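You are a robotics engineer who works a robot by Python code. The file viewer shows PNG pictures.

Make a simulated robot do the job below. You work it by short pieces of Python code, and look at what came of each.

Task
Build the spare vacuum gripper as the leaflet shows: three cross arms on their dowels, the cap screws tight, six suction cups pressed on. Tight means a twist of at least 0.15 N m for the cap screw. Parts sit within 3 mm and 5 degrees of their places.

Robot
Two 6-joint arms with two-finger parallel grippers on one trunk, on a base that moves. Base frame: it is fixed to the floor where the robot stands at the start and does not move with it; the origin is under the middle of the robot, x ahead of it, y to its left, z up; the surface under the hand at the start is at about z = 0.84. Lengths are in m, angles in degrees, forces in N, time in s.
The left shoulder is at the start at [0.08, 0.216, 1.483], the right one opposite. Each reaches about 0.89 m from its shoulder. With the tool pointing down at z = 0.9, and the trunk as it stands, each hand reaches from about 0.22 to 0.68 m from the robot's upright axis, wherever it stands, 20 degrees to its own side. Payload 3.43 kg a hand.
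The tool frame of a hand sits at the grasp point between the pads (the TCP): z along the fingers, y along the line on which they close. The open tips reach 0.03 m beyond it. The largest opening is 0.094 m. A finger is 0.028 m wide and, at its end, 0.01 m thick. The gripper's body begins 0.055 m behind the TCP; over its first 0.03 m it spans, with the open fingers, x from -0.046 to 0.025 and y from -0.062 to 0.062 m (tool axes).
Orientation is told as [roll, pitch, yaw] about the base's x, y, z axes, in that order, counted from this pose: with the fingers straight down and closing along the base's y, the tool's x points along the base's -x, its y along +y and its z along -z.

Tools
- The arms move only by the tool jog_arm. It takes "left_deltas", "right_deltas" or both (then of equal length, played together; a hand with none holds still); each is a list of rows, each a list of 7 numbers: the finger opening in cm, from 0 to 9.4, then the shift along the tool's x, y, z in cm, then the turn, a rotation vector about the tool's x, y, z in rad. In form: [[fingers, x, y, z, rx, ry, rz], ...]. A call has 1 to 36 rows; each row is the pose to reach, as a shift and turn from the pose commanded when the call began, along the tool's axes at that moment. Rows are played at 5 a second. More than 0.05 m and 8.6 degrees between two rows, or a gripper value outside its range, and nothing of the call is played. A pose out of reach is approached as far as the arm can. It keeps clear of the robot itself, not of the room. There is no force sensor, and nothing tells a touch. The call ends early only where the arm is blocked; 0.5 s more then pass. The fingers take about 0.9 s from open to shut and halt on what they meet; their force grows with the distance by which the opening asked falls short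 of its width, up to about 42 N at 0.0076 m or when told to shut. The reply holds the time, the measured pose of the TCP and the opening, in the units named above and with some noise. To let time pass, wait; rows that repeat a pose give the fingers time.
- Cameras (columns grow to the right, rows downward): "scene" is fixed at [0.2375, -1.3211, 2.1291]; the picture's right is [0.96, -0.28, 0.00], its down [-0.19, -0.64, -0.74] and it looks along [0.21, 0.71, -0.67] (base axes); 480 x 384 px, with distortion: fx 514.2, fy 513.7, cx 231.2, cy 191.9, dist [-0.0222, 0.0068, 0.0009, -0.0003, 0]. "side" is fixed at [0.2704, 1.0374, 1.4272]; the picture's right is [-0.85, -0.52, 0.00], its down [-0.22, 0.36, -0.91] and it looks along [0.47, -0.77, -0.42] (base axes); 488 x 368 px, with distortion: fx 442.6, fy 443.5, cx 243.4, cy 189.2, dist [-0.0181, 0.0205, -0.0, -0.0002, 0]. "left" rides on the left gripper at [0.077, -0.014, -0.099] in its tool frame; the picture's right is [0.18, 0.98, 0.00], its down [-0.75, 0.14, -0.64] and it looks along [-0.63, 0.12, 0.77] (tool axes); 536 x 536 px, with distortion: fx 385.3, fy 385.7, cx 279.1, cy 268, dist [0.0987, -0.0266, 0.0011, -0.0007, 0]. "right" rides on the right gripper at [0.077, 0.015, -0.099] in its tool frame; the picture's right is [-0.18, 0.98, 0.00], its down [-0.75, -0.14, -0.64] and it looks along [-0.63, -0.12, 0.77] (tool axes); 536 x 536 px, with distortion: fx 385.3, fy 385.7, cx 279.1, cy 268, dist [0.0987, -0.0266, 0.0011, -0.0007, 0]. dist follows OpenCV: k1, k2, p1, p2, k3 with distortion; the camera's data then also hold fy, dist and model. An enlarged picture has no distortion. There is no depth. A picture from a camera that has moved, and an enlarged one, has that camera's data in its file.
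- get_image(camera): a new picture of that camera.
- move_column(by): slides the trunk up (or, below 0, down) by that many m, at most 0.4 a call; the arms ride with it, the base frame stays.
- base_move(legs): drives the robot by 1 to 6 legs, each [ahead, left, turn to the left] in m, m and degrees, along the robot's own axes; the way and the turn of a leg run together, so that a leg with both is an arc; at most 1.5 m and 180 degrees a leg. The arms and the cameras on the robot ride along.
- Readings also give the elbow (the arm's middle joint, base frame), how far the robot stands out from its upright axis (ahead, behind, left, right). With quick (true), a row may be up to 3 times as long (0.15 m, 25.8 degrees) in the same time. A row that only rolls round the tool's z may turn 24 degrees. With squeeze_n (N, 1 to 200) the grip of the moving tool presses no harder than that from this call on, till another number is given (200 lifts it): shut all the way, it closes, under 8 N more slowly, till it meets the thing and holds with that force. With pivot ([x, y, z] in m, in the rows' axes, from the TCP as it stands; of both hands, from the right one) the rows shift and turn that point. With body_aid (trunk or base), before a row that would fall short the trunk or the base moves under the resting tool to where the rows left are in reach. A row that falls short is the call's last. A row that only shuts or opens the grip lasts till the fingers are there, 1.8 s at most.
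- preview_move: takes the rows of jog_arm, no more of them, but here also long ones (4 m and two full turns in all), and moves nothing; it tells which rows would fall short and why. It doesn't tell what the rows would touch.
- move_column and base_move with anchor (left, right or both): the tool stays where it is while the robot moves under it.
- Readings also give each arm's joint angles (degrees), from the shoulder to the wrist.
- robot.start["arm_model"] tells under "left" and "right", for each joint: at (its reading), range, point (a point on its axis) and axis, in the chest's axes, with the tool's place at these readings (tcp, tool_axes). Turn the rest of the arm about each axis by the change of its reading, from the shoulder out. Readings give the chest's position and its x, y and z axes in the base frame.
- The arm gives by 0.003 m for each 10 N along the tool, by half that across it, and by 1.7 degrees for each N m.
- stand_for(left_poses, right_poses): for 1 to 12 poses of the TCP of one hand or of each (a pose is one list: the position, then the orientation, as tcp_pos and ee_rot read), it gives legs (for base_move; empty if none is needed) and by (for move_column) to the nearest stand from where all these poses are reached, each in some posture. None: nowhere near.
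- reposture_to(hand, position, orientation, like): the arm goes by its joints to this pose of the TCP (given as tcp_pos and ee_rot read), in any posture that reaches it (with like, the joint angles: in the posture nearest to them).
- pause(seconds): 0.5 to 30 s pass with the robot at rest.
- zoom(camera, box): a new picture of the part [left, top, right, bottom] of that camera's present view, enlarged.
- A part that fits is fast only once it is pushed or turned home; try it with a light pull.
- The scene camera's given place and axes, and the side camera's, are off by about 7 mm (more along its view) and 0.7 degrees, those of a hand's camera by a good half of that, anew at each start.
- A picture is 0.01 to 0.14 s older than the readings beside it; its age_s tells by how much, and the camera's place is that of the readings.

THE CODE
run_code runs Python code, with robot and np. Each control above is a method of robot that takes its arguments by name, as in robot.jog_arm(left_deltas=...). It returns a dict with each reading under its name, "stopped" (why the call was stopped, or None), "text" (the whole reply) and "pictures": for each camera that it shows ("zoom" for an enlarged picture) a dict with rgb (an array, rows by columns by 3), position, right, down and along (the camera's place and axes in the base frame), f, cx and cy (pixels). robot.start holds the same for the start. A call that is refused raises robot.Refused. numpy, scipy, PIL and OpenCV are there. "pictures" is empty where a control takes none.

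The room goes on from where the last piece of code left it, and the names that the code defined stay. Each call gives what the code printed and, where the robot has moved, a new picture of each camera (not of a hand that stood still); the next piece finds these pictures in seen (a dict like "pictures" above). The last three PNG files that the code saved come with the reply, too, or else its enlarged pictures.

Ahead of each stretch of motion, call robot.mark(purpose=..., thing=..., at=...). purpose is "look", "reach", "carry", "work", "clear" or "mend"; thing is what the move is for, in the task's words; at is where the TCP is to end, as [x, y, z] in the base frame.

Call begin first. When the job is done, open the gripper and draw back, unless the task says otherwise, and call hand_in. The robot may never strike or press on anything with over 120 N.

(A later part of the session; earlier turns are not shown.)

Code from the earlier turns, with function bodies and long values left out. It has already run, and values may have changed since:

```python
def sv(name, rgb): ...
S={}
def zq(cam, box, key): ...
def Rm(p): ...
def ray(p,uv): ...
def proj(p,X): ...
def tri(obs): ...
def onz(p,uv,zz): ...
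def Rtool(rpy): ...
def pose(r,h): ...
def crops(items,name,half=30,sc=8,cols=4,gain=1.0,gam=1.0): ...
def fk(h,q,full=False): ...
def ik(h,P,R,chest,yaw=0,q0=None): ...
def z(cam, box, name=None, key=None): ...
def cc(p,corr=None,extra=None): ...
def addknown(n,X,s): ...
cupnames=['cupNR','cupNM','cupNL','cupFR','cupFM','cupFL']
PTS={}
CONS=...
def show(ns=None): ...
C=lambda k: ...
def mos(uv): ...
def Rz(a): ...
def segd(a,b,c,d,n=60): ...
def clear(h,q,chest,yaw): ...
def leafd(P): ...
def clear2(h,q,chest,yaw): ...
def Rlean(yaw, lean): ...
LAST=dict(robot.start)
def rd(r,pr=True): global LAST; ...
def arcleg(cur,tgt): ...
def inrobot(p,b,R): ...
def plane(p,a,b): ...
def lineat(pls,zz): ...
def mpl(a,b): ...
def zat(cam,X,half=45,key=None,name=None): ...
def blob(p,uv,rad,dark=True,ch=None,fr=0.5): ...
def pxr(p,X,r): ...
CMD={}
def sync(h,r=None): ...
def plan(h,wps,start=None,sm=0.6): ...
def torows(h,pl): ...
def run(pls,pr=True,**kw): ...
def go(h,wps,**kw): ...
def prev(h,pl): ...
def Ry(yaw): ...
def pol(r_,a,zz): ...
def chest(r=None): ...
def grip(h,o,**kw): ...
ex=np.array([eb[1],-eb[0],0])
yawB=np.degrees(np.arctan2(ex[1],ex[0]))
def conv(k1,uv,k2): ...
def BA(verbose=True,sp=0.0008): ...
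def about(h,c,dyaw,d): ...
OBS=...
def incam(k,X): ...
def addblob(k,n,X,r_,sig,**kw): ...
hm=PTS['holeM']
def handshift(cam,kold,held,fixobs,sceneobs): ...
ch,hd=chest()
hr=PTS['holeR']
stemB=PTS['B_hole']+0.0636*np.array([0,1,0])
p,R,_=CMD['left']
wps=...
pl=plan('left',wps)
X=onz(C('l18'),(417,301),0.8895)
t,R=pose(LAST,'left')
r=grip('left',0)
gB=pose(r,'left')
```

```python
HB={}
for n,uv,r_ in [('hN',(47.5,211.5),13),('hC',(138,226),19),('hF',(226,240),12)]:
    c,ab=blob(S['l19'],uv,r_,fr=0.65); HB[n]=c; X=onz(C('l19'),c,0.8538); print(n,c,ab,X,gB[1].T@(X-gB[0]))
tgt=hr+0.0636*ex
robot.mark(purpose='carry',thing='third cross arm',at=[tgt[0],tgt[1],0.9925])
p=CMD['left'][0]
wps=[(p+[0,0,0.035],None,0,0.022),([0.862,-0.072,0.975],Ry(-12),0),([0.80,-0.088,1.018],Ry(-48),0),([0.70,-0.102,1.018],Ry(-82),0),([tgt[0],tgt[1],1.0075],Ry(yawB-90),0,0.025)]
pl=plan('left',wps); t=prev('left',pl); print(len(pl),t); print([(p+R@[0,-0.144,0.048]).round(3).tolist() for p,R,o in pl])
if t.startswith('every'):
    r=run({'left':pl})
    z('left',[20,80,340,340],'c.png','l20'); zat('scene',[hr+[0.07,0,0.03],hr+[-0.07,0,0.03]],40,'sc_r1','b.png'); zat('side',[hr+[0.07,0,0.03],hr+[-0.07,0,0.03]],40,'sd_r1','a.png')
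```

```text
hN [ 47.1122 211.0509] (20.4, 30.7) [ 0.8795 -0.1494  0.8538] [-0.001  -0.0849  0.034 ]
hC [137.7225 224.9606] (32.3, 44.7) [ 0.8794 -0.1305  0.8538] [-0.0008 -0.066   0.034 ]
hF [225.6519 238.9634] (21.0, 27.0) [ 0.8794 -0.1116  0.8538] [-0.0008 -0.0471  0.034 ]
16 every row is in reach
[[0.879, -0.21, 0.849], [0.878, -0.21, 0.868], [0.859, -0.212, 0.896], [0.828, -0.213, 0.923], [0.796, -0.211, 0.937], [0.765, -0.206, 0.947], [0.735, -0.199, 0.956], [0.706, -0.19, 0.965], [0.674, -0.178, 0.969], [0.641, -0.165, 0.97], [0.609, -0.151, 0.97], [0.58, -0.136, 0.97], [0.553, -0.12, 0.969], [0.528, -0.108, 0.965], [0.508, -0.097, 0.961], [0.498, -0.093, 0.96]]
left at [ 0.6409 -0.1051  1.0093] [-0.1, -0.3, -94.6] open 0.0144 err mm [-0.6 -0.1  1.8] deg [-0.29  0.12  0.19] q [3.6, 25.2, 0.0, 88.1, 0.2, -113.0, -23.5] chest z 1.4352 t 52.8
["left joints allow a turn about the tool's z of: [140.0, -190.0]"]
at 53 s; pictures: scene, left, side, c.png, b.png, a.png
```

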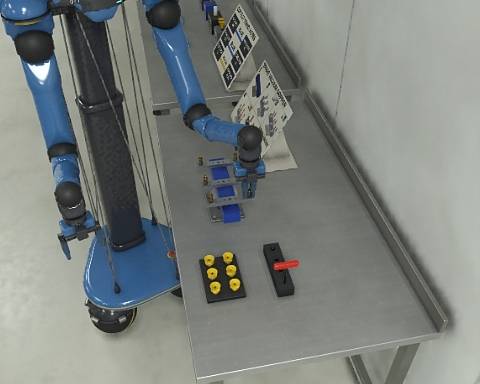

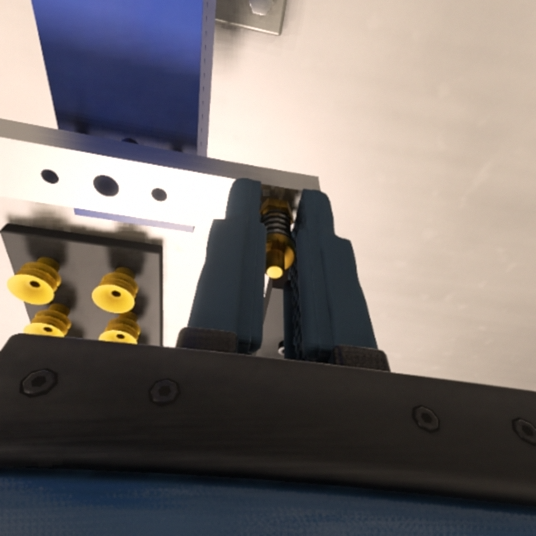

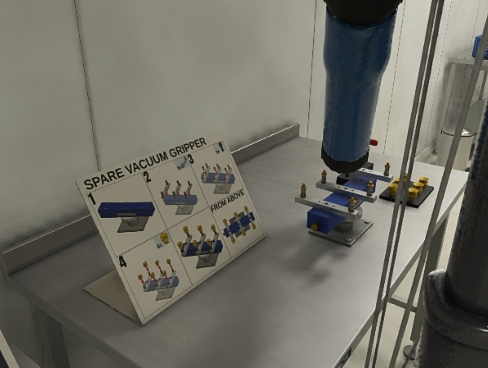

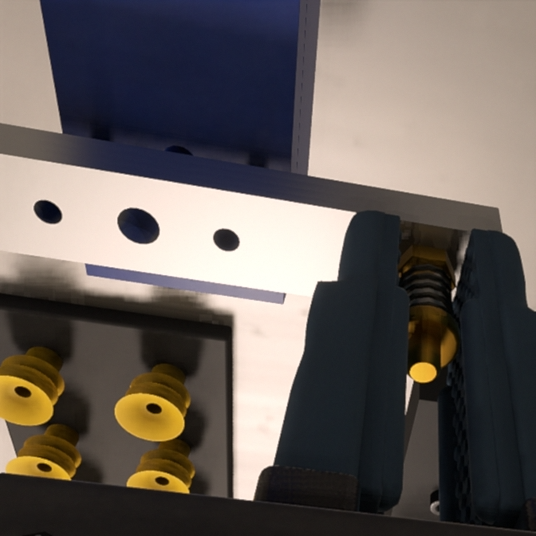

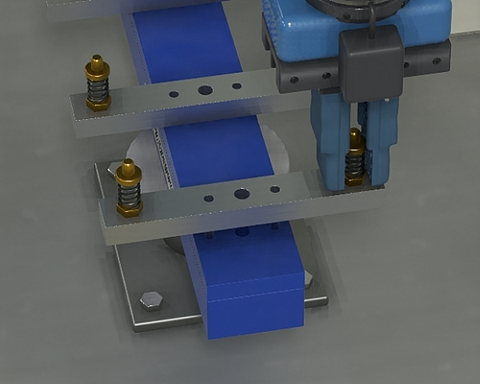

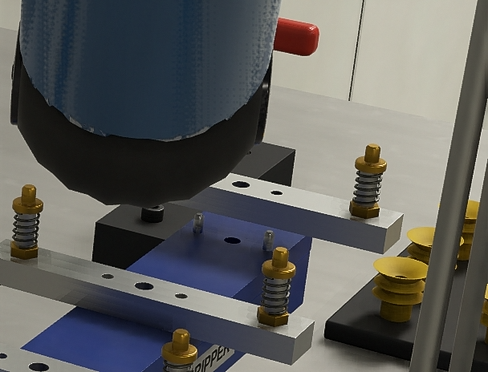

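```python
def fb(k,uv,r_,**kw): return blob(S[k],uv,r_,**kw)[0]
def meas_bar(ks,kd,gs,gd):
    out={}
    for n in gs:
        r_=7 if n=='hC' else 4.3
        a=fb(ks,gs[n],r_)
        if n in gd: b=fb(kd,gd[n],r_); X,e=tri([(C(ks),a),(C(kd),b)]); out[n]=X
        else: out[n]=onz(C(ks),a,out['hC'][2])
    return out
o=meas_bar('sc_r1','sd_r1',{'hN':(208.5,198.5),'hC':(242,193.5),'hF':(275,189)},{'hN':(276.5,192.5),'hC':(241,184.5)})
for n,s_ in [('hN',-0.019),('hC',0),('hF',0.019)]: print(n,(o[n]-hr-s_*ex)*1000)
print('seated M by same method',(tri([(C('sc_r1'),fb('sc_r1',(205.5,90.5),7)),(C('sd_r1'),fb('sd_r1',(144,286),7))])[0]-hm)*1000)
print('holeR',(tri([(C('sc_q4'),fb('sc_q4',(281,355),7)),(C('sd_r1'),fb('sd_r1',(232,240),7))])[0]-hr)*1000)
print('tip',tri([(C('sc_r1'),(128,162)),(C('sd_r1'),(373,146.5))]), hr-0.0636*ex)
```

```text
hN [-0.3803 -1.6198 30.5567]
hC [-0.4659 -1.6008 30.5304]
hF [-0.4506 -1.543  30.5304]
seated M by same method [-0.2713  0.2668 13.9488]
holeR [-0.0365  0.1222 -0.0022]
tip (array([ 0.5142, -0.096 ,  1.0104]), [0.0001, 0.0001]) [ 0.5147 -0.0944  0.9446]
at 53 s; pictures: none, as the robot has not moved
```

```python
p,R,_=CMD['left']; d=np.array([0.0003,0.0018,0])
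r=run({'left':[(p+d*0.7+[0,0,-0.0015],R,0),(p+d+[0,0,-0.004],R,0),(p+d+[0,0,-0.0055],R,0)]})
def look_bar(h_,dz):
    zat('scene',[h_+[0.07,0,0.03],h_+[-0.07,0,0.03]],40,'sc_t','b.png'); zat('side',[h_+[0.07,0,0.03],h_+[-0.07,0,0.03]],40,'sd_t','a.png')
    G={n:h_+s_*ex+[0,0,dz] for n,s_ in [('hN',-0.019),('hC',0),('hF',0.019)]}
    o=meas_bar('sc_t','sd_t',{n:proj(C('sc_t'),G[n])[0] for n in G},{n:proj(C('sd_t'),G[n])[0] for n in ['hN','hC']})
    E=np.array([o[n]-G[n]+[0,0,dz] for n in G]); print((E*1000).round(2)); return E
E=look_bar(hr,0.025)
if np.abs(E[:,:2]).max()<0.0012:
    p,R,_=CMD['left']; d=-E.mean(0)*[0.9,0.9,0]; h_=E[1,2]-0.014+0.0012
    r=run({'left':[(p+d+[0,0,-h_*f_],R,0) for f_ in (0.08,0.25,0.45,0.65,0.85,1)]})
    E=look_bar(hr,0.014)
```

```text
left at [ 0.6404 -0.1032  1.0037] [0.0, -0.2, -94.6] open 0.0144 err mm [-1.4 -0.   1.7] deg [-0.2   0.02  0.19] q [3.6, 24.7, 0.0, 87.8, 0.2, -112.3, -23.5] chest z 1.4352 t 54.2
["left joints allow a turn about the tool's z of: [140.0, -190.0]"]
[[-0.87  0.04 25.03]
 [-0.87  0.12 24.97]
 [-1.    0.12 24.97]]
left at [ 0.6422 -0.1021  0.9921] [0.1, -0.2, -94.6] open 0.0144 err mm [-0.4  1.2  2.3] deg [-0.21 -0.08  0.19] q [3.6, 24.2, 0.0, 86.4, 0.1, -110.4, -23.5] chest z 1.4352 t 55.5
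["left joints allow a turn about the tool's z of: [140.0, -190.0]"]
[[-0.45 -0.36 14.58]
 [-0.45 -0.26 14.58]
 [-0.55 -0.17 14.58]]
at 56 s; pictures: scene, left, side, b.png, a.png
```

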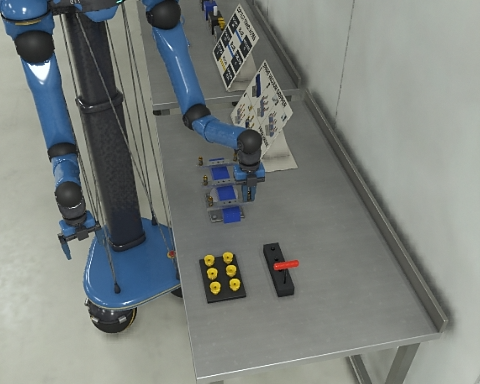

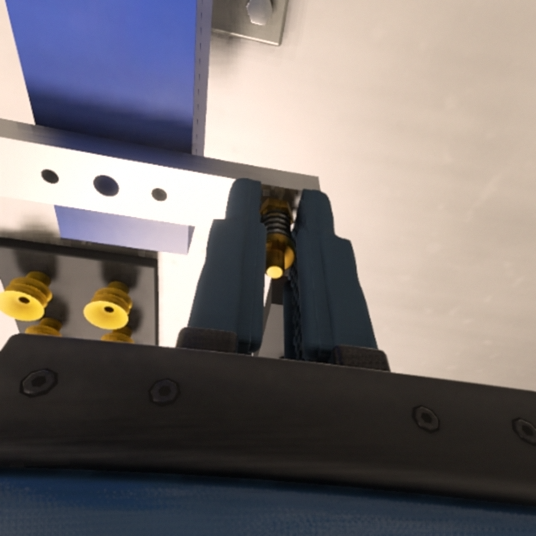

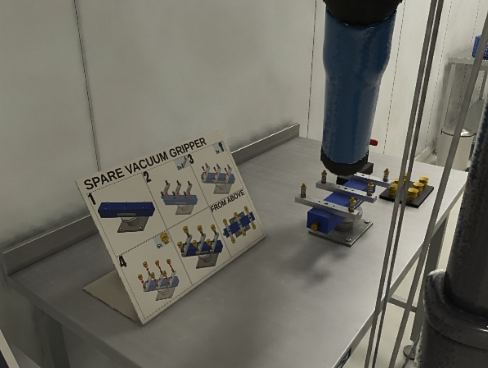

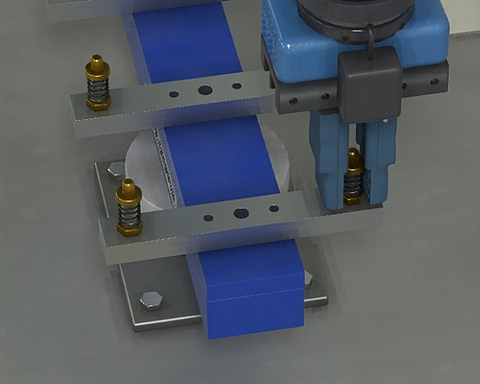

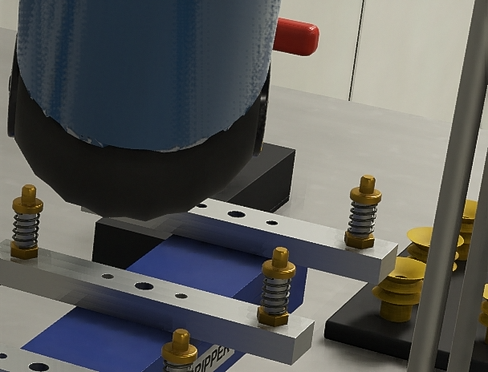

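```python
p,R,_=CMD['left']
robot.mark(purpose='clear',thing='third cross arm',at=(p+[0,0,0.07]).tolist())
r=run({'left':[(p+[0,0,0.001],R,3.2)]*3},pr=False)
r=rd(robot.move_column(by=0.07))
E=look_bar(hr,0.014)
ch,hd=chest(); leg=arcleg([ch[0],ch[1],hd],[0.09,0.04,0]); print(leg, r['trunk travel left (down, up)'])
robot.mark(purpose='reach',thing='cap screw',at=[0.674,-0.269,0.907])
r=rd(robot.base_move(legs=[leg])); print(r['text'][-120:])
```

```text
stopped: None clock 58.9
left [0.6419, -0.1029, 1.0627] [0.1, -0.2, -94.6] 0.032 [3.7, 24.3, 0.0, 86.7, 0.1, -110.8, -23.5]
right [0.0908, -0.1486, 1.0241] [0.1, -0.1, -74.6] 0.0939 [11.6, 8.2, 0.0, 102.6, 0.1, -110.8, -11.6]
base [0.2551, 0.3838, -74.5] chest [0.2524, 0.3836, 1.5034]
[[-0.42 -0.18 13.98]
 [-0.46 -0.05 13.96]
 [-0.54  0.01 13.96]]
[0.08506797731012772, -0.39935555429649305, 74.64487999410626] [-0.837, 0.003]
stopped: None clock 63.0
left [0.6629, 0.2876, 1.0627] [-0.1, -0.1, -19.9] 0.032 [3.7, 24.3, 0.0, 86.7, 0.1, -110.8, -23.5]
right [0.5618, -0.2537, 1.0236] [0.1, -0.1, 0.0] 0.0939 [11.6, 8.3, 0.0, 102.7, 0.1, -110.8, -11.7]
base [0.091, 0.04, 0.2] chest [0.0903, 0.04, 1.5036]
903, 0.04, 1.5036]
chest axes: [[1.0, 0.0015, -0.0003], [-0.0015, 1.0, 0.0005], [0.0003, -0.0005, 1.0]]
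cut short: leg 1
at 63 s; pictures: scene, right, left, side, b.png, a.png
```

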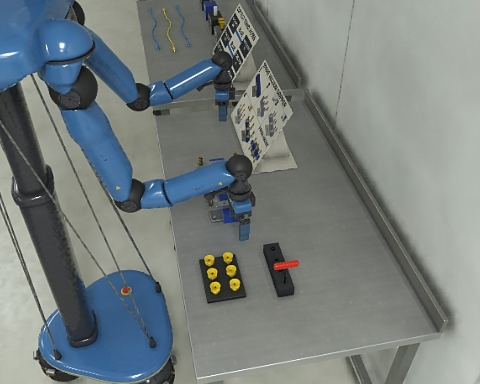

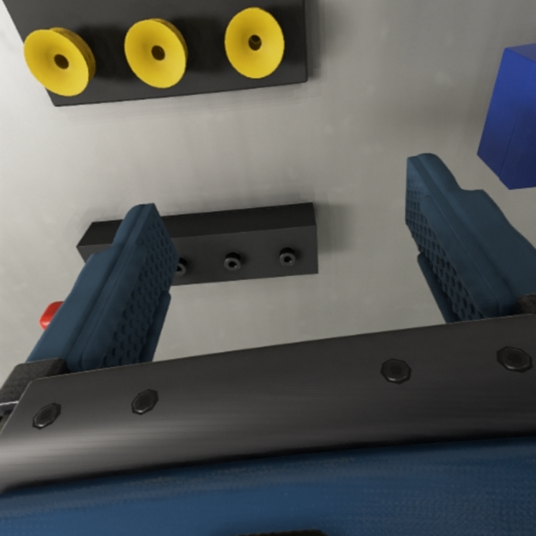

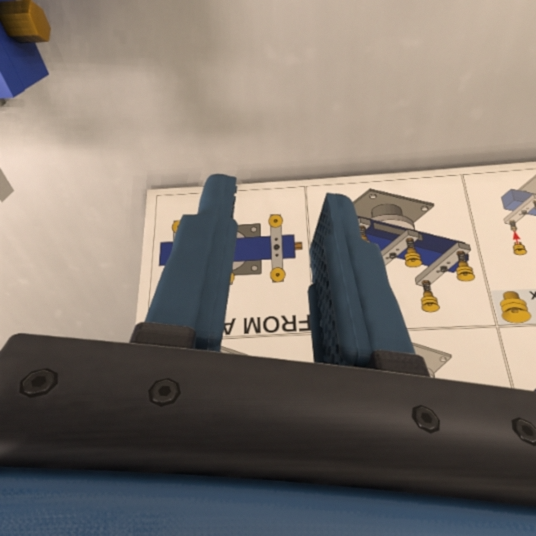

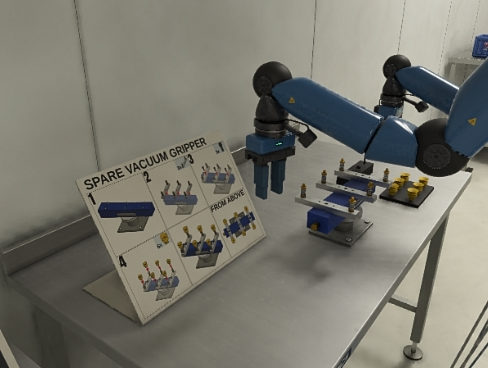

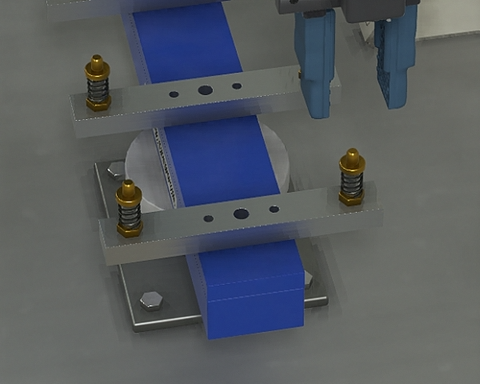

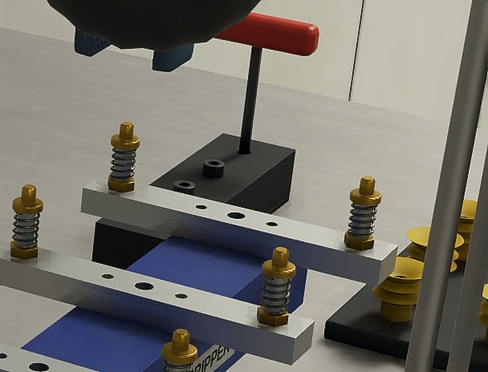

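```python
z('right',[10,0,310,120],None,'r1a'); z('right',[165,220,305,300],'a.png','r1b')
z('scene',[255,238,335,302],'b.png','sc_blk2')
PTS['scr3']=2*PTS['scr2']-PTS['scr1']
items=[]
for n in ['cupFR','cupFM','cupFL']:
    c,uv,ab=addblob('r1a',n,PTS[n],0.003,0.7); print(n,c,uv,ab); items.append((S['r1a'],c))
for n in ['scr1','scr2','scr3']: items.append((S['r1b'],proj(C('r1b'),PTS[n])[0]))
for n in ['scr1','scr2']: items.append((S['sc_blk2'],proj(C('sc_blk2'),PTS[n])[0]))
for n in ['scr1','scr2','scr3']: items.append((S['sd_block'],proj(C('sd_block'),PTS[n])[0]))
items.append((S['l2b'],proj(C('l2b'),PTS['scr3'])[0]))
crops(items,'c.png',half=50,sc=2.5 if False else 3,cols=4,gam=0.55)
```

```text
cupFR [ 90.0367 132.0603] [ 85.296  128.8412] (19.9, 28.2)
cupFM [259.9585 112.0543] [255.5814 109.0421] (21.8, 27.0)
cupFL [434.5083  91.5148] [430.8211  88.8562] (23.1, 26.4)
at 63 s; pictures: a.png, b.png, c.png
```

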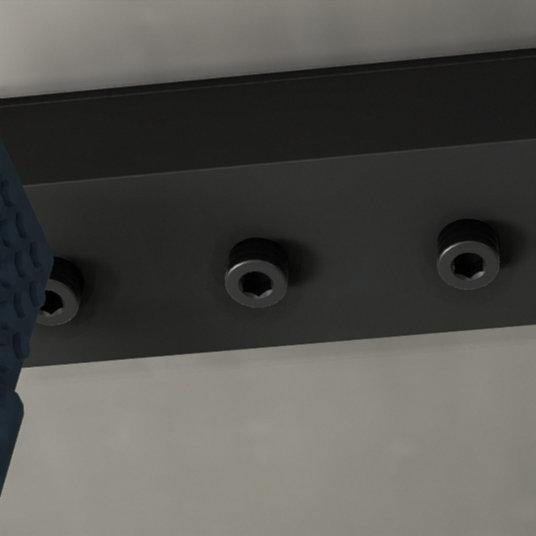

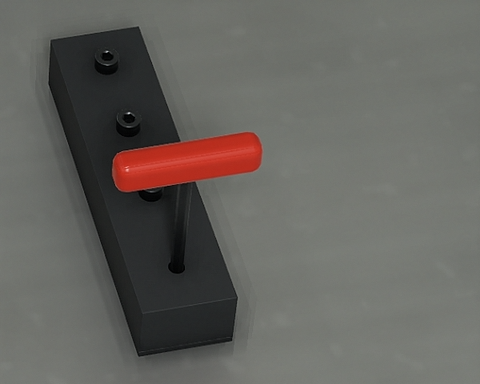

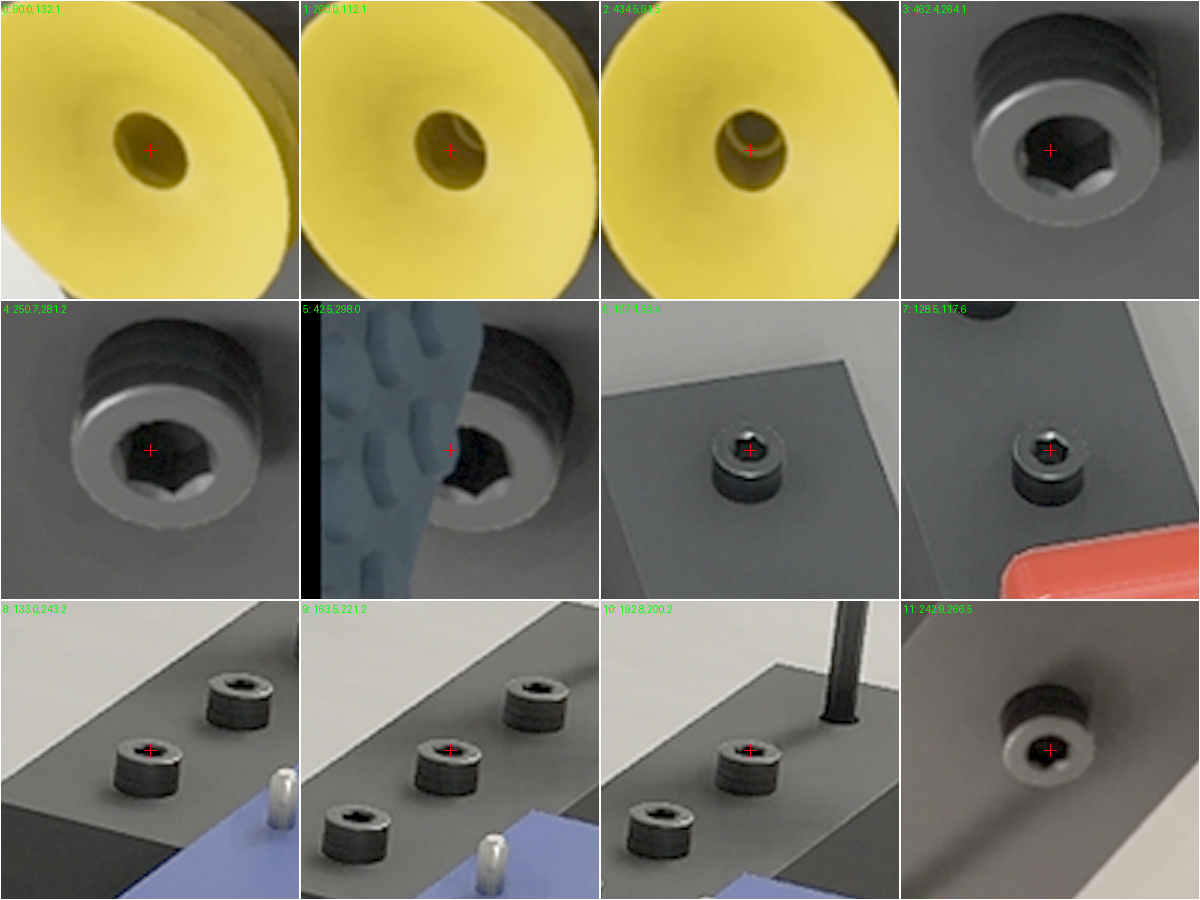

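```python
OBS+=[('r1b','scr1',(467.7,264.9),1.0),('r1b','scr2',(255.7,283.2),1.0),('sd_block','scr3',(192.2,201.2),0.8),('l2b','scr3',(242.3,267),1.0),('r1b','scr3',(48.5,301.5),2.5)]
CONS.append(lambda P:np.array([P('scr2')[2]-P('scr1')[2],P('scr3')[2]-P('scr1')[2]])/1e-4)
OBS[:]=[o for o in OBS if not (o[0]=='l0' and o[1]=='A_tipnear') and o[1]!='cornRnear']
PTS.pop('cornRnear',None)
BA(); show(['scr1','scr2','scr3','keyhole','holeL','holeM','holeR']+cupnames)
sync('left'); sync('right'); CMD['left'][2]=3.2
s1=PTS['scr1']
plr=plan('right',[([0.63,-0.265,1.0],Ry(45),5.0),([s1[0],s1[1],0.935],Ry(85),2.8,0.025)])
pll=plan('left',[([0.50,0.40,1.05],Ry(10),3.2),([0.27,0.47,1.03],Ry(50),3.2)])
print(len(plr),len(pll)); t1=prev('right',plr); t2=prev('left',pll); print(t1,t2)
```

```text
cost 22.6 n 206
scene [-4.  -0.5  7.5] [ 0.26 -0.35 -0.04] sd [2.8 2.5 3.2] [0.08 0.09 0.08]
side [ 5.5  0.9 -1. ] [ 0.52 -0.16 -0.29] sd [1.7 1.5 1.6] [0.08 0.08 0.07]
left [ 1.2 -2.4 -1.9] [-0.05  0.15  0.04] sd [0.7 0.8 0.7] [0.15 0.14 0.09]
right [-1.5  1.2 -3.9] [0.02 0.08 0.29] sd [1.4 1.4 1. ] [0.25 0.24 0.18]
scr1 [ 0.6743 -0.2688  0.8835] [0.7 0.7 0.8]
scr2 [ 0.6707 -0.3135  0.8835] [0.7 0.8 0.8]
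scr3 [ 0.667  -0.3582  0.8835] [0.8 1.  0.8]
keyhole [ 0.6625 -0.4085  0.8761] [0.9 1.1 1. ]
holeL [0.5966 0.1194 0.9446] [0.4 0.5 0.6]
holeM [0.5874 0.0098 0.9446] [0.4 0.5 0.6]
holeR [ 0.5782 -0.0997  0.9446] [0.4 0.5 0.6]
cupNR [ 0.4555 -0.3659  0.8759] [0.7 0.9 0.7]
cupNM [ 0.4601 -0.3112  0.8759] [0.6 0.8 0.7]
cupNL [ 0.4647 -0.2564  0.8759] [0.6 0.7 0.7]
cupFR [ 0.5153 -0.3709  0.8759] [0.7 0.8 0.7]
cupFM [ 0.5199 -0.3161  0.8759] [0.6 0.7 0.7]
cupFL [ 0.5244 -0.2614  0.8759] [0.6 0.7 0.7]
13 13
every row is in reach left hand would fall short: row 5, 6, 7, 8, 11, 12, 13 (row 5: joint 5 at its end (1 is at the shoulder); short by 0.038 m and 6.0 degrees; no clear posture reaches the last pose from here; it does with the base -0.1 m ahead and 0.0 to the left; with body_aid the robot looks for a place from which the rows are in reach)
at 63 s; pictures: scene, side
```

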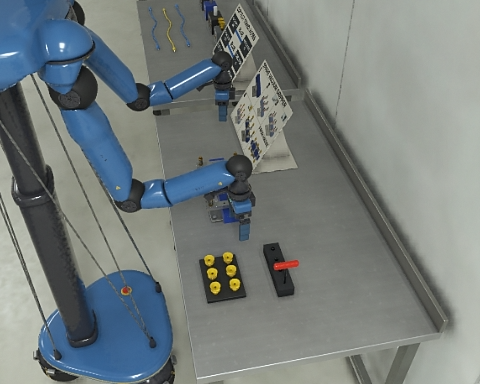

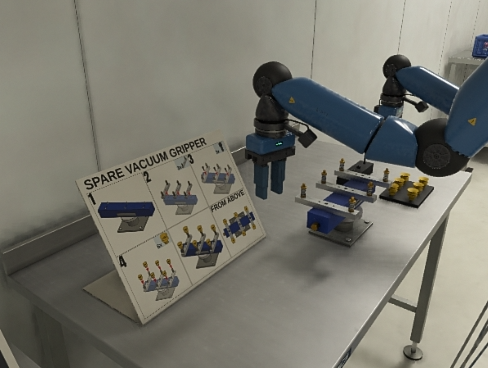

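```python
pll=plan('left',[([0.56,0.40,1.02],Ry(5),3.2),([0.29,0.53,0.99],Ry(50),3.2)])
t2=prev('left',pll); print(len(pll),t2)
if t2.startswith('every'):
    r=run({'left':pll,'right':plr})
    zat('right',[s1],70,'r2','a.png'); zat('side',[s1+[0,0,0.02]],40,'sd_s1','b.png')
    print(proj(C('r2'),s1))
```

```text
13 every row is in reach
left at [0.29   0.5307 0.9875] [-0.2, -0.1, 49.7] open 0.032 err mm [ 0.   0.7 -2.5] deg [-0.05 -0.22 -0.3 ] q [66.5, -8.6, 0.0, 114.8, 0.2, -106.2, -16.8] chest z 1.5045 t 66.5
right at [ 0.6742 -0.2687  0.9352] [0.2, -0.1, 84.9] open 0.0321 err mm [-0.1  0.1  0.2] deg [ 0.12  0.19 -0.1 ] q [10.8, 27.1, 0.0, 59.2, 0.1, -86.5, -95.6] chest z 1.5045 t 66.5
["left joints allow a turn about the tool's z of: [150.0, -180.0]", "right joints allow a turn about the tool's z of: [260.0, -70.0]"]
[[269.6403 263.3117]]
at 67 s; pictures: scene, right, left, side, a.png, b.png
```

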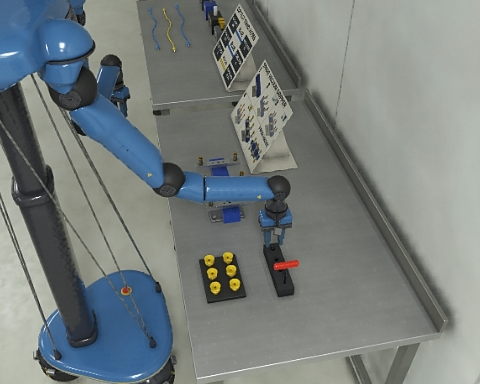

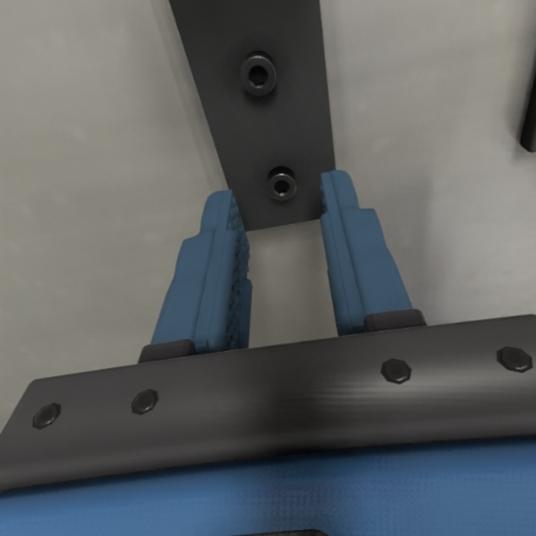

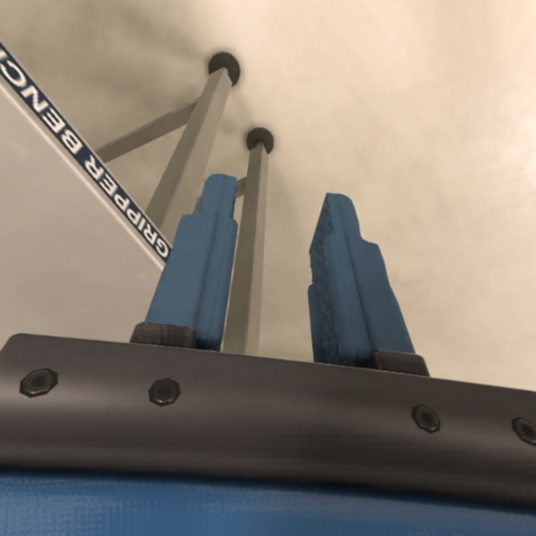

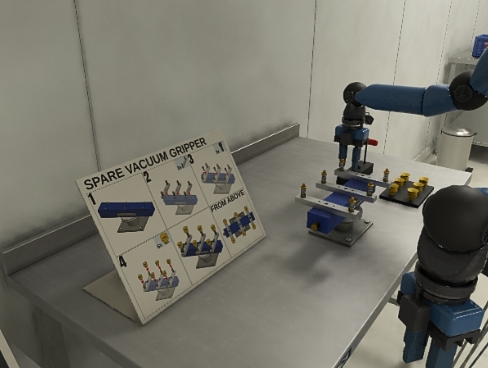

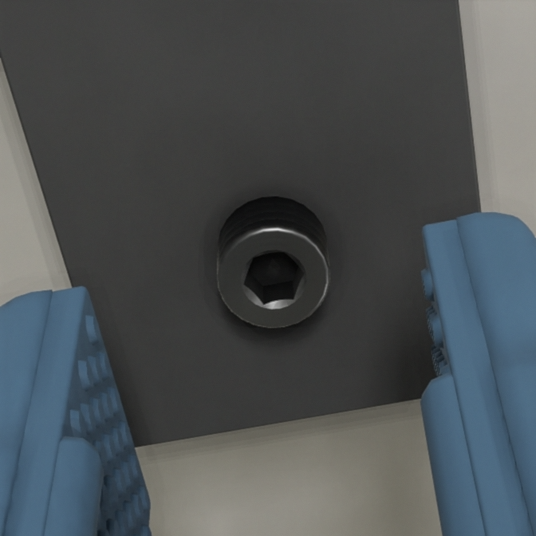

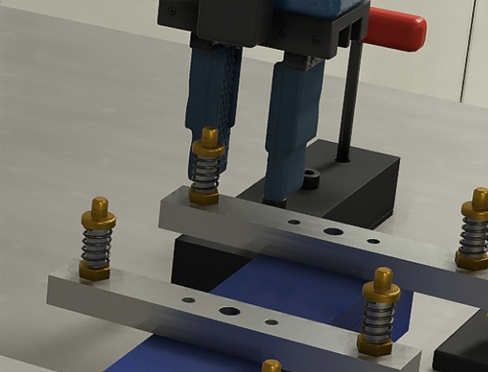

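```python
zat('right',[PTS['scr2']],60,'r2b'); zat('scene',[s1+[0,0,0.02]],40,'sc_s1','b.png')
uv=proj(C('r2b'),PTS['scr2'])[0]; print(uv)
crops([(S['r2'],(273,277)),(S['r2b'],uv+[3,14])],'a.png',half=90,sc=3,gam=0.55)
t,R=pose(LAST,'right')
for sy in (-1,1): print(sy,proj(C('sc_s1'),[t+R@[0.014,sy*0.0155,0.03],t+R@[0.014,sy*0.0255,0.03]]))
```

```text
[267.0175 263.4922]
-1 [[275.3281 205.8369]
 [293.4607 203.1742]]
1 [[218.9154 214.1208]
 [200.6525 216.8027]]
at 67 s; pictures: b.png, a.png
```

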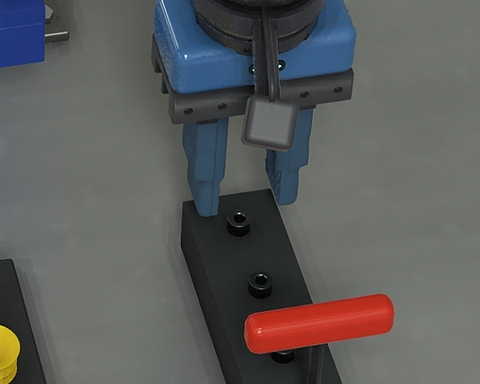

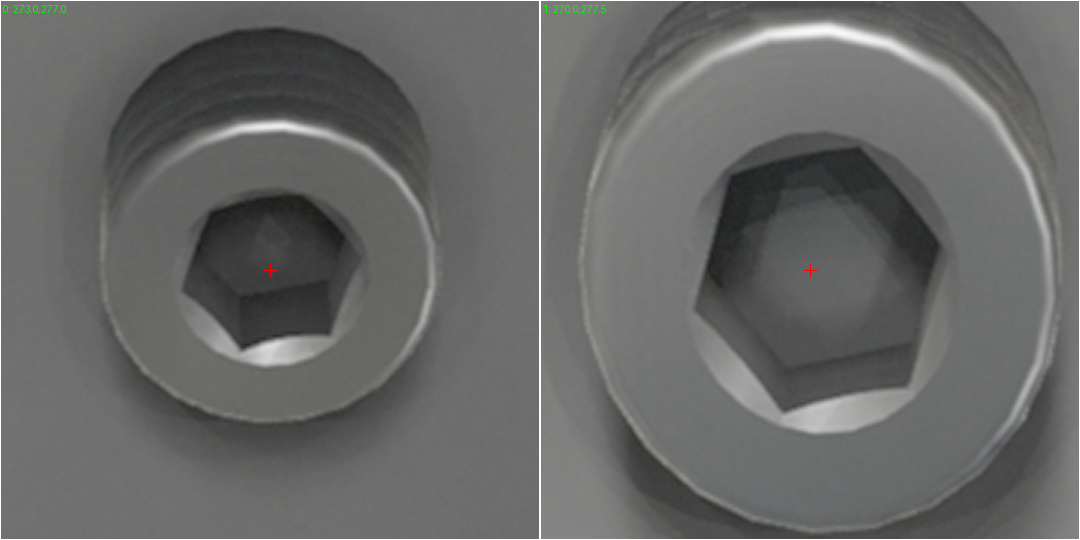

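```python
OBS+=[('r2','scr1',(273.3,279.3),1.0),('r2b','scr2',(274.7,281.8),1.2)]
BA(); show(['scr1','scr2','scr3']); print(S['r2']['extra'])
def camtool(h):
    """hand camera's fitted pose in the tool frame"""
    sgn=1 if h=='right' else -1
    return NOMT[h]
t,R=pose(LAST,'right'); print('cam in tool',R.T@(S['r2']['position']-t)); print('screw in tool',R.T@(PTS['scr1']-t))
s1=PTS['scr1']
r=go('right',[([s1[0],s1[1],0.9068],Ry(85),2.4,0.014)])
z('right',[220,170,340,290],'a.png','r3')
r=grip('right',0); gS=pose(r,'right')
z('right',[220,170,340,290],'b.png','r4'); zat('scene',[s1+[0,0,0.02]],40,'sc_s2','c.png')
```

```text
cost 24.5 n 210
scene [-4.6 -0.4  8.5] [ 0.27 -0.33 -0.04] sd [2.7 2.5 3.1] [0.08 0.09 0.08]
side [ 5.3  0.9 -0.8] [ 0.52 -0.14 -0.29] sd [1.7 1.5 1.6] [0.08 0.08 0.07]
left [ 1.2 -2.4 -2. ] [-0.02  0.15  0.06] sd [0.7 0.8 0.7] [0.15 0.14 0.09]
right [-1.6  0.3 -3.7] [-0.05  0.14  0.3 ] sd [1.1 1.2 0.9] [0.24 0.23 0.17]
scr1 [ 0.6742 -0.2684  0.8836] [0.6 0.6 0.8]
scr2 [ 0.6703 -0.3132  0.8837] [0.6 0.7 0.8]
scr3 [ 0.6668 -0.3578  0.8836] [0.7 0.8 0.8]
[-0.0002 -0.0008  0.0003  0.0004  0.     -0.0002]
cam in tool [ 0.0785  0.0148 -0.0997]
screw in tool [-0.0002 -0.0001  0.0516]
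right at [ 0.6762 -0.2686  0.907 ] [0.0, -0.2, 84.9] open 0.024 err mm [ 2.  -0.2  0.2] deg [ 0.2  -0.02 -0.1 ] q [10.8, 28.4, 0.0, 52.0, 0.1, -80.3, -95.6] chest z 1.5045 t 67.8
["right joints allow a turn about the tool's z of: [260.0, -70.0]"]
right at [ 0.6764 -0.2686  0.9068] [0.0, -0.2, 84.9] open 0.0122 err mm [ 2.2 -0.2  0. ] deg [ 0.2  -0.02 -0.1 ] q [10.7, 28.5, 0.0, 51.8, 0.1, -80.3, -95.6] chest z 1.5045 t 68.8
["right joints allow a turn about the tool's z of: [260.0, -70.0]"]
at 69 s; pictures: scene, right, side, a.png, b.png, c.png
```

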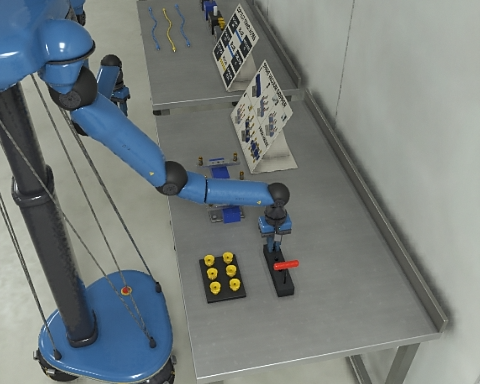

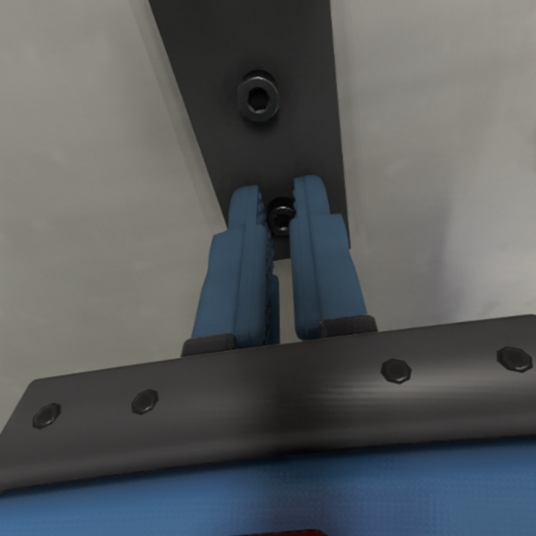

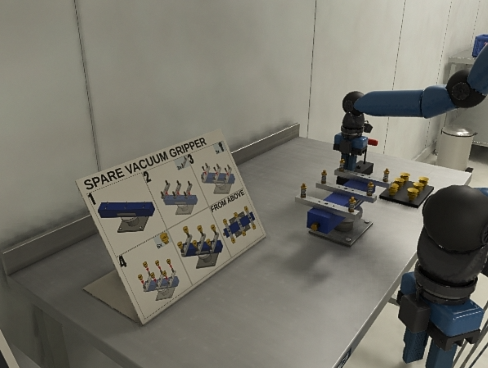

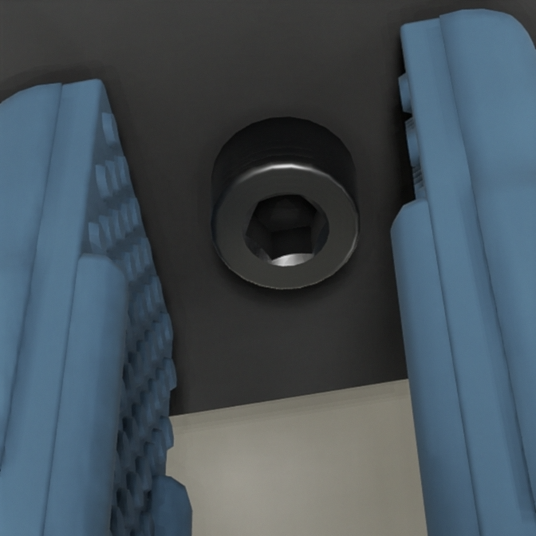

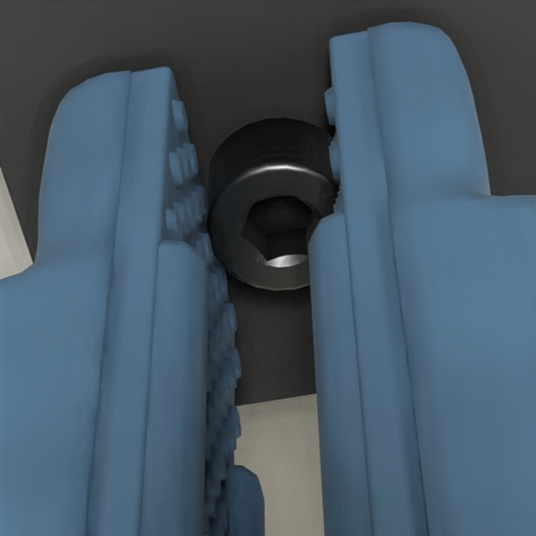

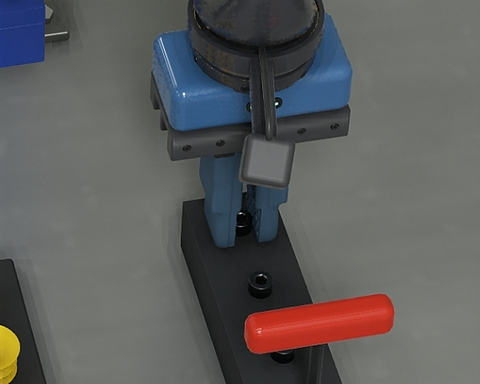

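```python
hl=PTS['holeL']
robot.mark(purpose='carry',thing='cap screw',at=[hl[0],hl[1],0.995])
p=CMD['right'][0]
r=go('right',[(p+[-0.0005,0,0.03],None,0,0.015),(p+[-0.001,0,0.062],None,0,0.025)])
z('right',[220,130,340,250],'a.png','r5'); zat('side',[s1+[0,0,0.04]],40,'sd_s3','b.png'); zat('scene',[s1+[0,0,0.04]],40,'sc_s3','c.png')
```

```text
right at [ 0.6727 -0.2682  0.9699] [-0.1, -0.2, 84.9] open 0.0122 err mm [-0.5  0.2  1.1] deg [ 0.19 -0.12 -0.1 ] q [10.7, 25.8, 0.0, 67.4, 0.1, -93.2, -95.5] chest z 1.5045 t 70.2
["right joints allow a turn about the tool's z of: [260.0, -70.0]"]
at 70 s; pictures: scene, right, side, a.png, b.png, c.png
```

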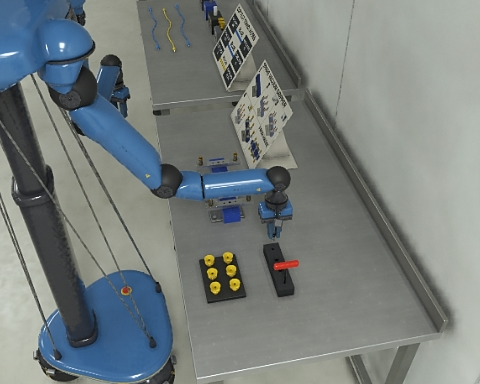

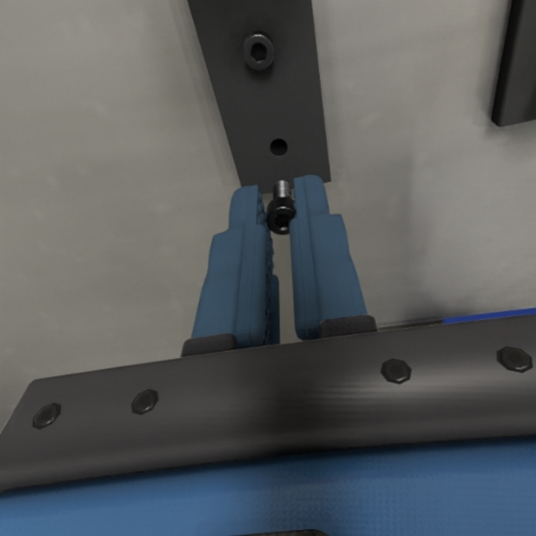

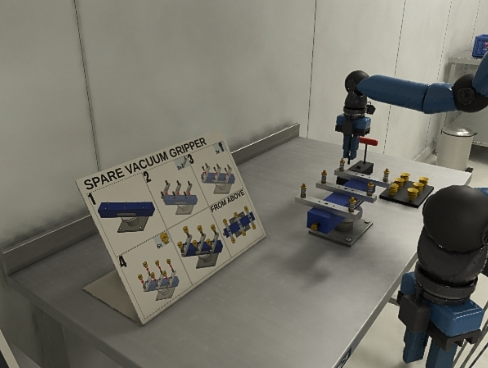

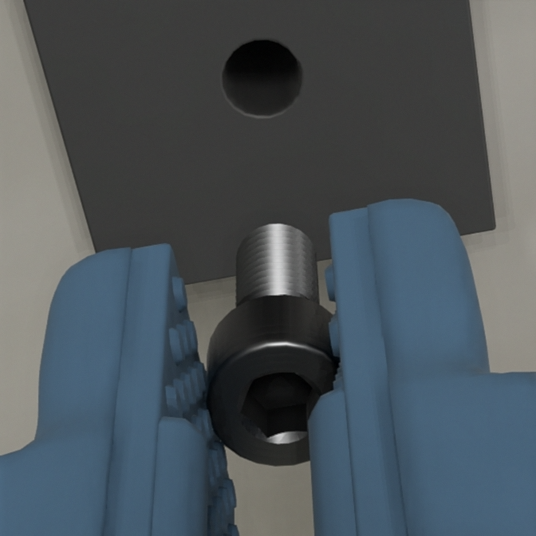

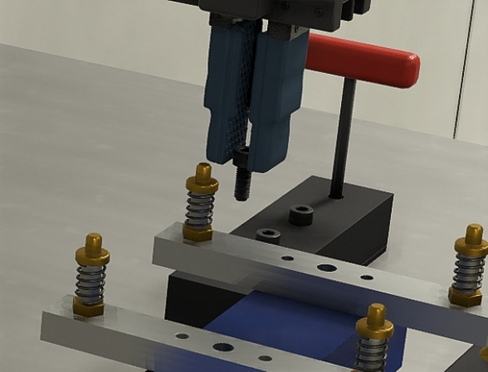

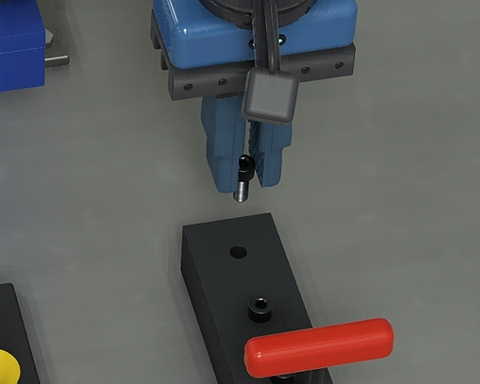

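```python
crops([(S['sd_s3'],(242,198)),(S['sd_s3'],(243,149)),(S['sc_s3'],(241,197)),(S['sc_s3'],(246.5,160.5))],'a.png',half=22,sc=6,gam=0.55)
t,R=pose(LAST,'right')
tip,e=tri([(C('sd_s3'),(242,198)),(C('sc_s3'),(241,197))]); top,e2=tri([(C('sd_s3'),(243,149)),(C('sc_s3'),(246.5,160.5))]); print(tip,e,top,e2,R.T@(tip-t),R.T@(top-t))
print(onz(C('r5'),(276,406),top[2]), onz(C('r5'),(262,78),0.8756))
ch,hd=chest()
for yw in [85,120,140,150,160]:
    for h_ in [hl,hm,hr]:
        q,e,er=ik('right',[h_[0],h_[1],1.0],Ry(yw),ch,hd,q0=[-20,20,0,80,0,-100,-100]); print(yw,q.round(0),round(er,1),end=' ')
    print()
```

```text
[ 0.6732 -0.2677  0.9184] [0.0005, 0.0005] [ 0.6752 -0.2672  0.9455] [0.0004, 0.0004] [-0.0003 -0.0004  0.0515] [-0.0011 -0.0023  0.0245]
[ 0.6727 -0.2654  0.9455] [ 0.6736 -0.2657  0.8756]
85 [-34.  27.   0.  70.   0. -98. -50.] 0.0 85 [ -24.   17.    0.   87.    0. -103.  -61.] 0.0 85 [ -10.   10.    0.   96.    0. -106.  -75.] 0.0 
120 [-34.  27.   0.  70.   0. -98. -85.] 0.0 120 [ -24.   17.    0.   87.    0. -103.  -96.] 0.0 120 [ -10.   10.    0.   96.    0. -106. -110.] 0.0 
140 [ -34.   27.    0.   70.    0.  -98. -105.] 0.0 140 [ -24.   17.    0.   87.    0. -103. -116.] 0.0 140 [ -10.   10.    0.   96.    0. -106. -130.] 0.0 
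150 [ -34.   27.    0.   70.    0.  -98. -115.] 0.0 150 [ -24.   17.    0.   87.    0. -103. -126.] 0.0 150 [ -10.   10.    0.   96.    0. -106. -140.] 0.0 
160 [ -34.   27.    0.   70.    0.  -98. -125.] 0.0 160 [ -24.   17.    0.   87.    0. -103. -136.] 0.0 160 [ -10.   10.    0.   96.    0. -106. -150.] 0.0
at 70 s; pictures: a.png
```

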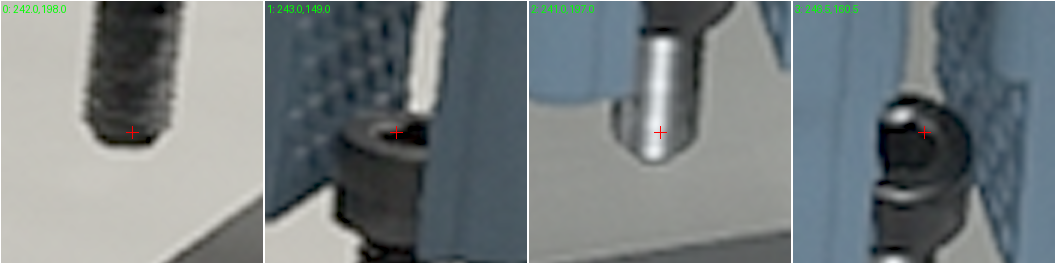

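```python
HC={'L':PTS['L_hC'].copy(),'M':hm+[-0.0003,0.0002,0.014],'R':hr+[-0.0004,0,0.014]}
wps=[([0.635,-0.235,1.012],Ry(87),0),([0.576,-0.15,1.027],Ry(90),0),([hl[0]-0.002,hl[1]-0.03,1.027],Ry(95),0),([hl[0],hl[1],1.015],Ry(95),0,0.018)]
pl=plan('right',wps); t=prev('right',pl); print(len(pl),t,[p.round(3).tolist() for p,R,o in pl])
if t.startswith('every'):
    r=run({'right':pl})
    zat('side',[hl+[0,0,0.03]],40,'sd_u','b.png'); zat('scene',[hl+[0,0,0.03]],40,'sc_u','c.png'); z('right',[220,130,340,250],'a.png','r6')
```

```text
14 every row is in reach [[0.663, -0.26, 0.98], [0.645, -0.243, 0.999], [0.624, -0.218, 1.014], [0.602, -0.187, 1.02], [0.584, -0.154, 1.025], [0.579, -0.118, 1.027], [0.581, -0.08, 1.027], [0.584, -0.041, 1.027], [0.587, -0.003, 1.027], [0.59, 0.036, 1.027], [0.593, 0.072, 1.026], [0.595, 0.098, 1.023], [0.596, 0.112, 1.018], [0.597, 0.119, 1.015]]
right at [0.5967 0.1207 1.0134] [-0.1, -0.1, 95.1] open 0.0122 err mm [ 0.1  1.3 -1.6] deg [ 0.11 -0.09  0.1 ] q [-34.5, 27.0, 0.0, 73.6, 0.1, -100.5, -60.6] chest z 1.5045 t 73.4
["right joints allow a turn about the tool's z of: [230.0, -110.0]"]
at 73 s; pictures: scene, right, side, b.png, c.png, a.png
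```

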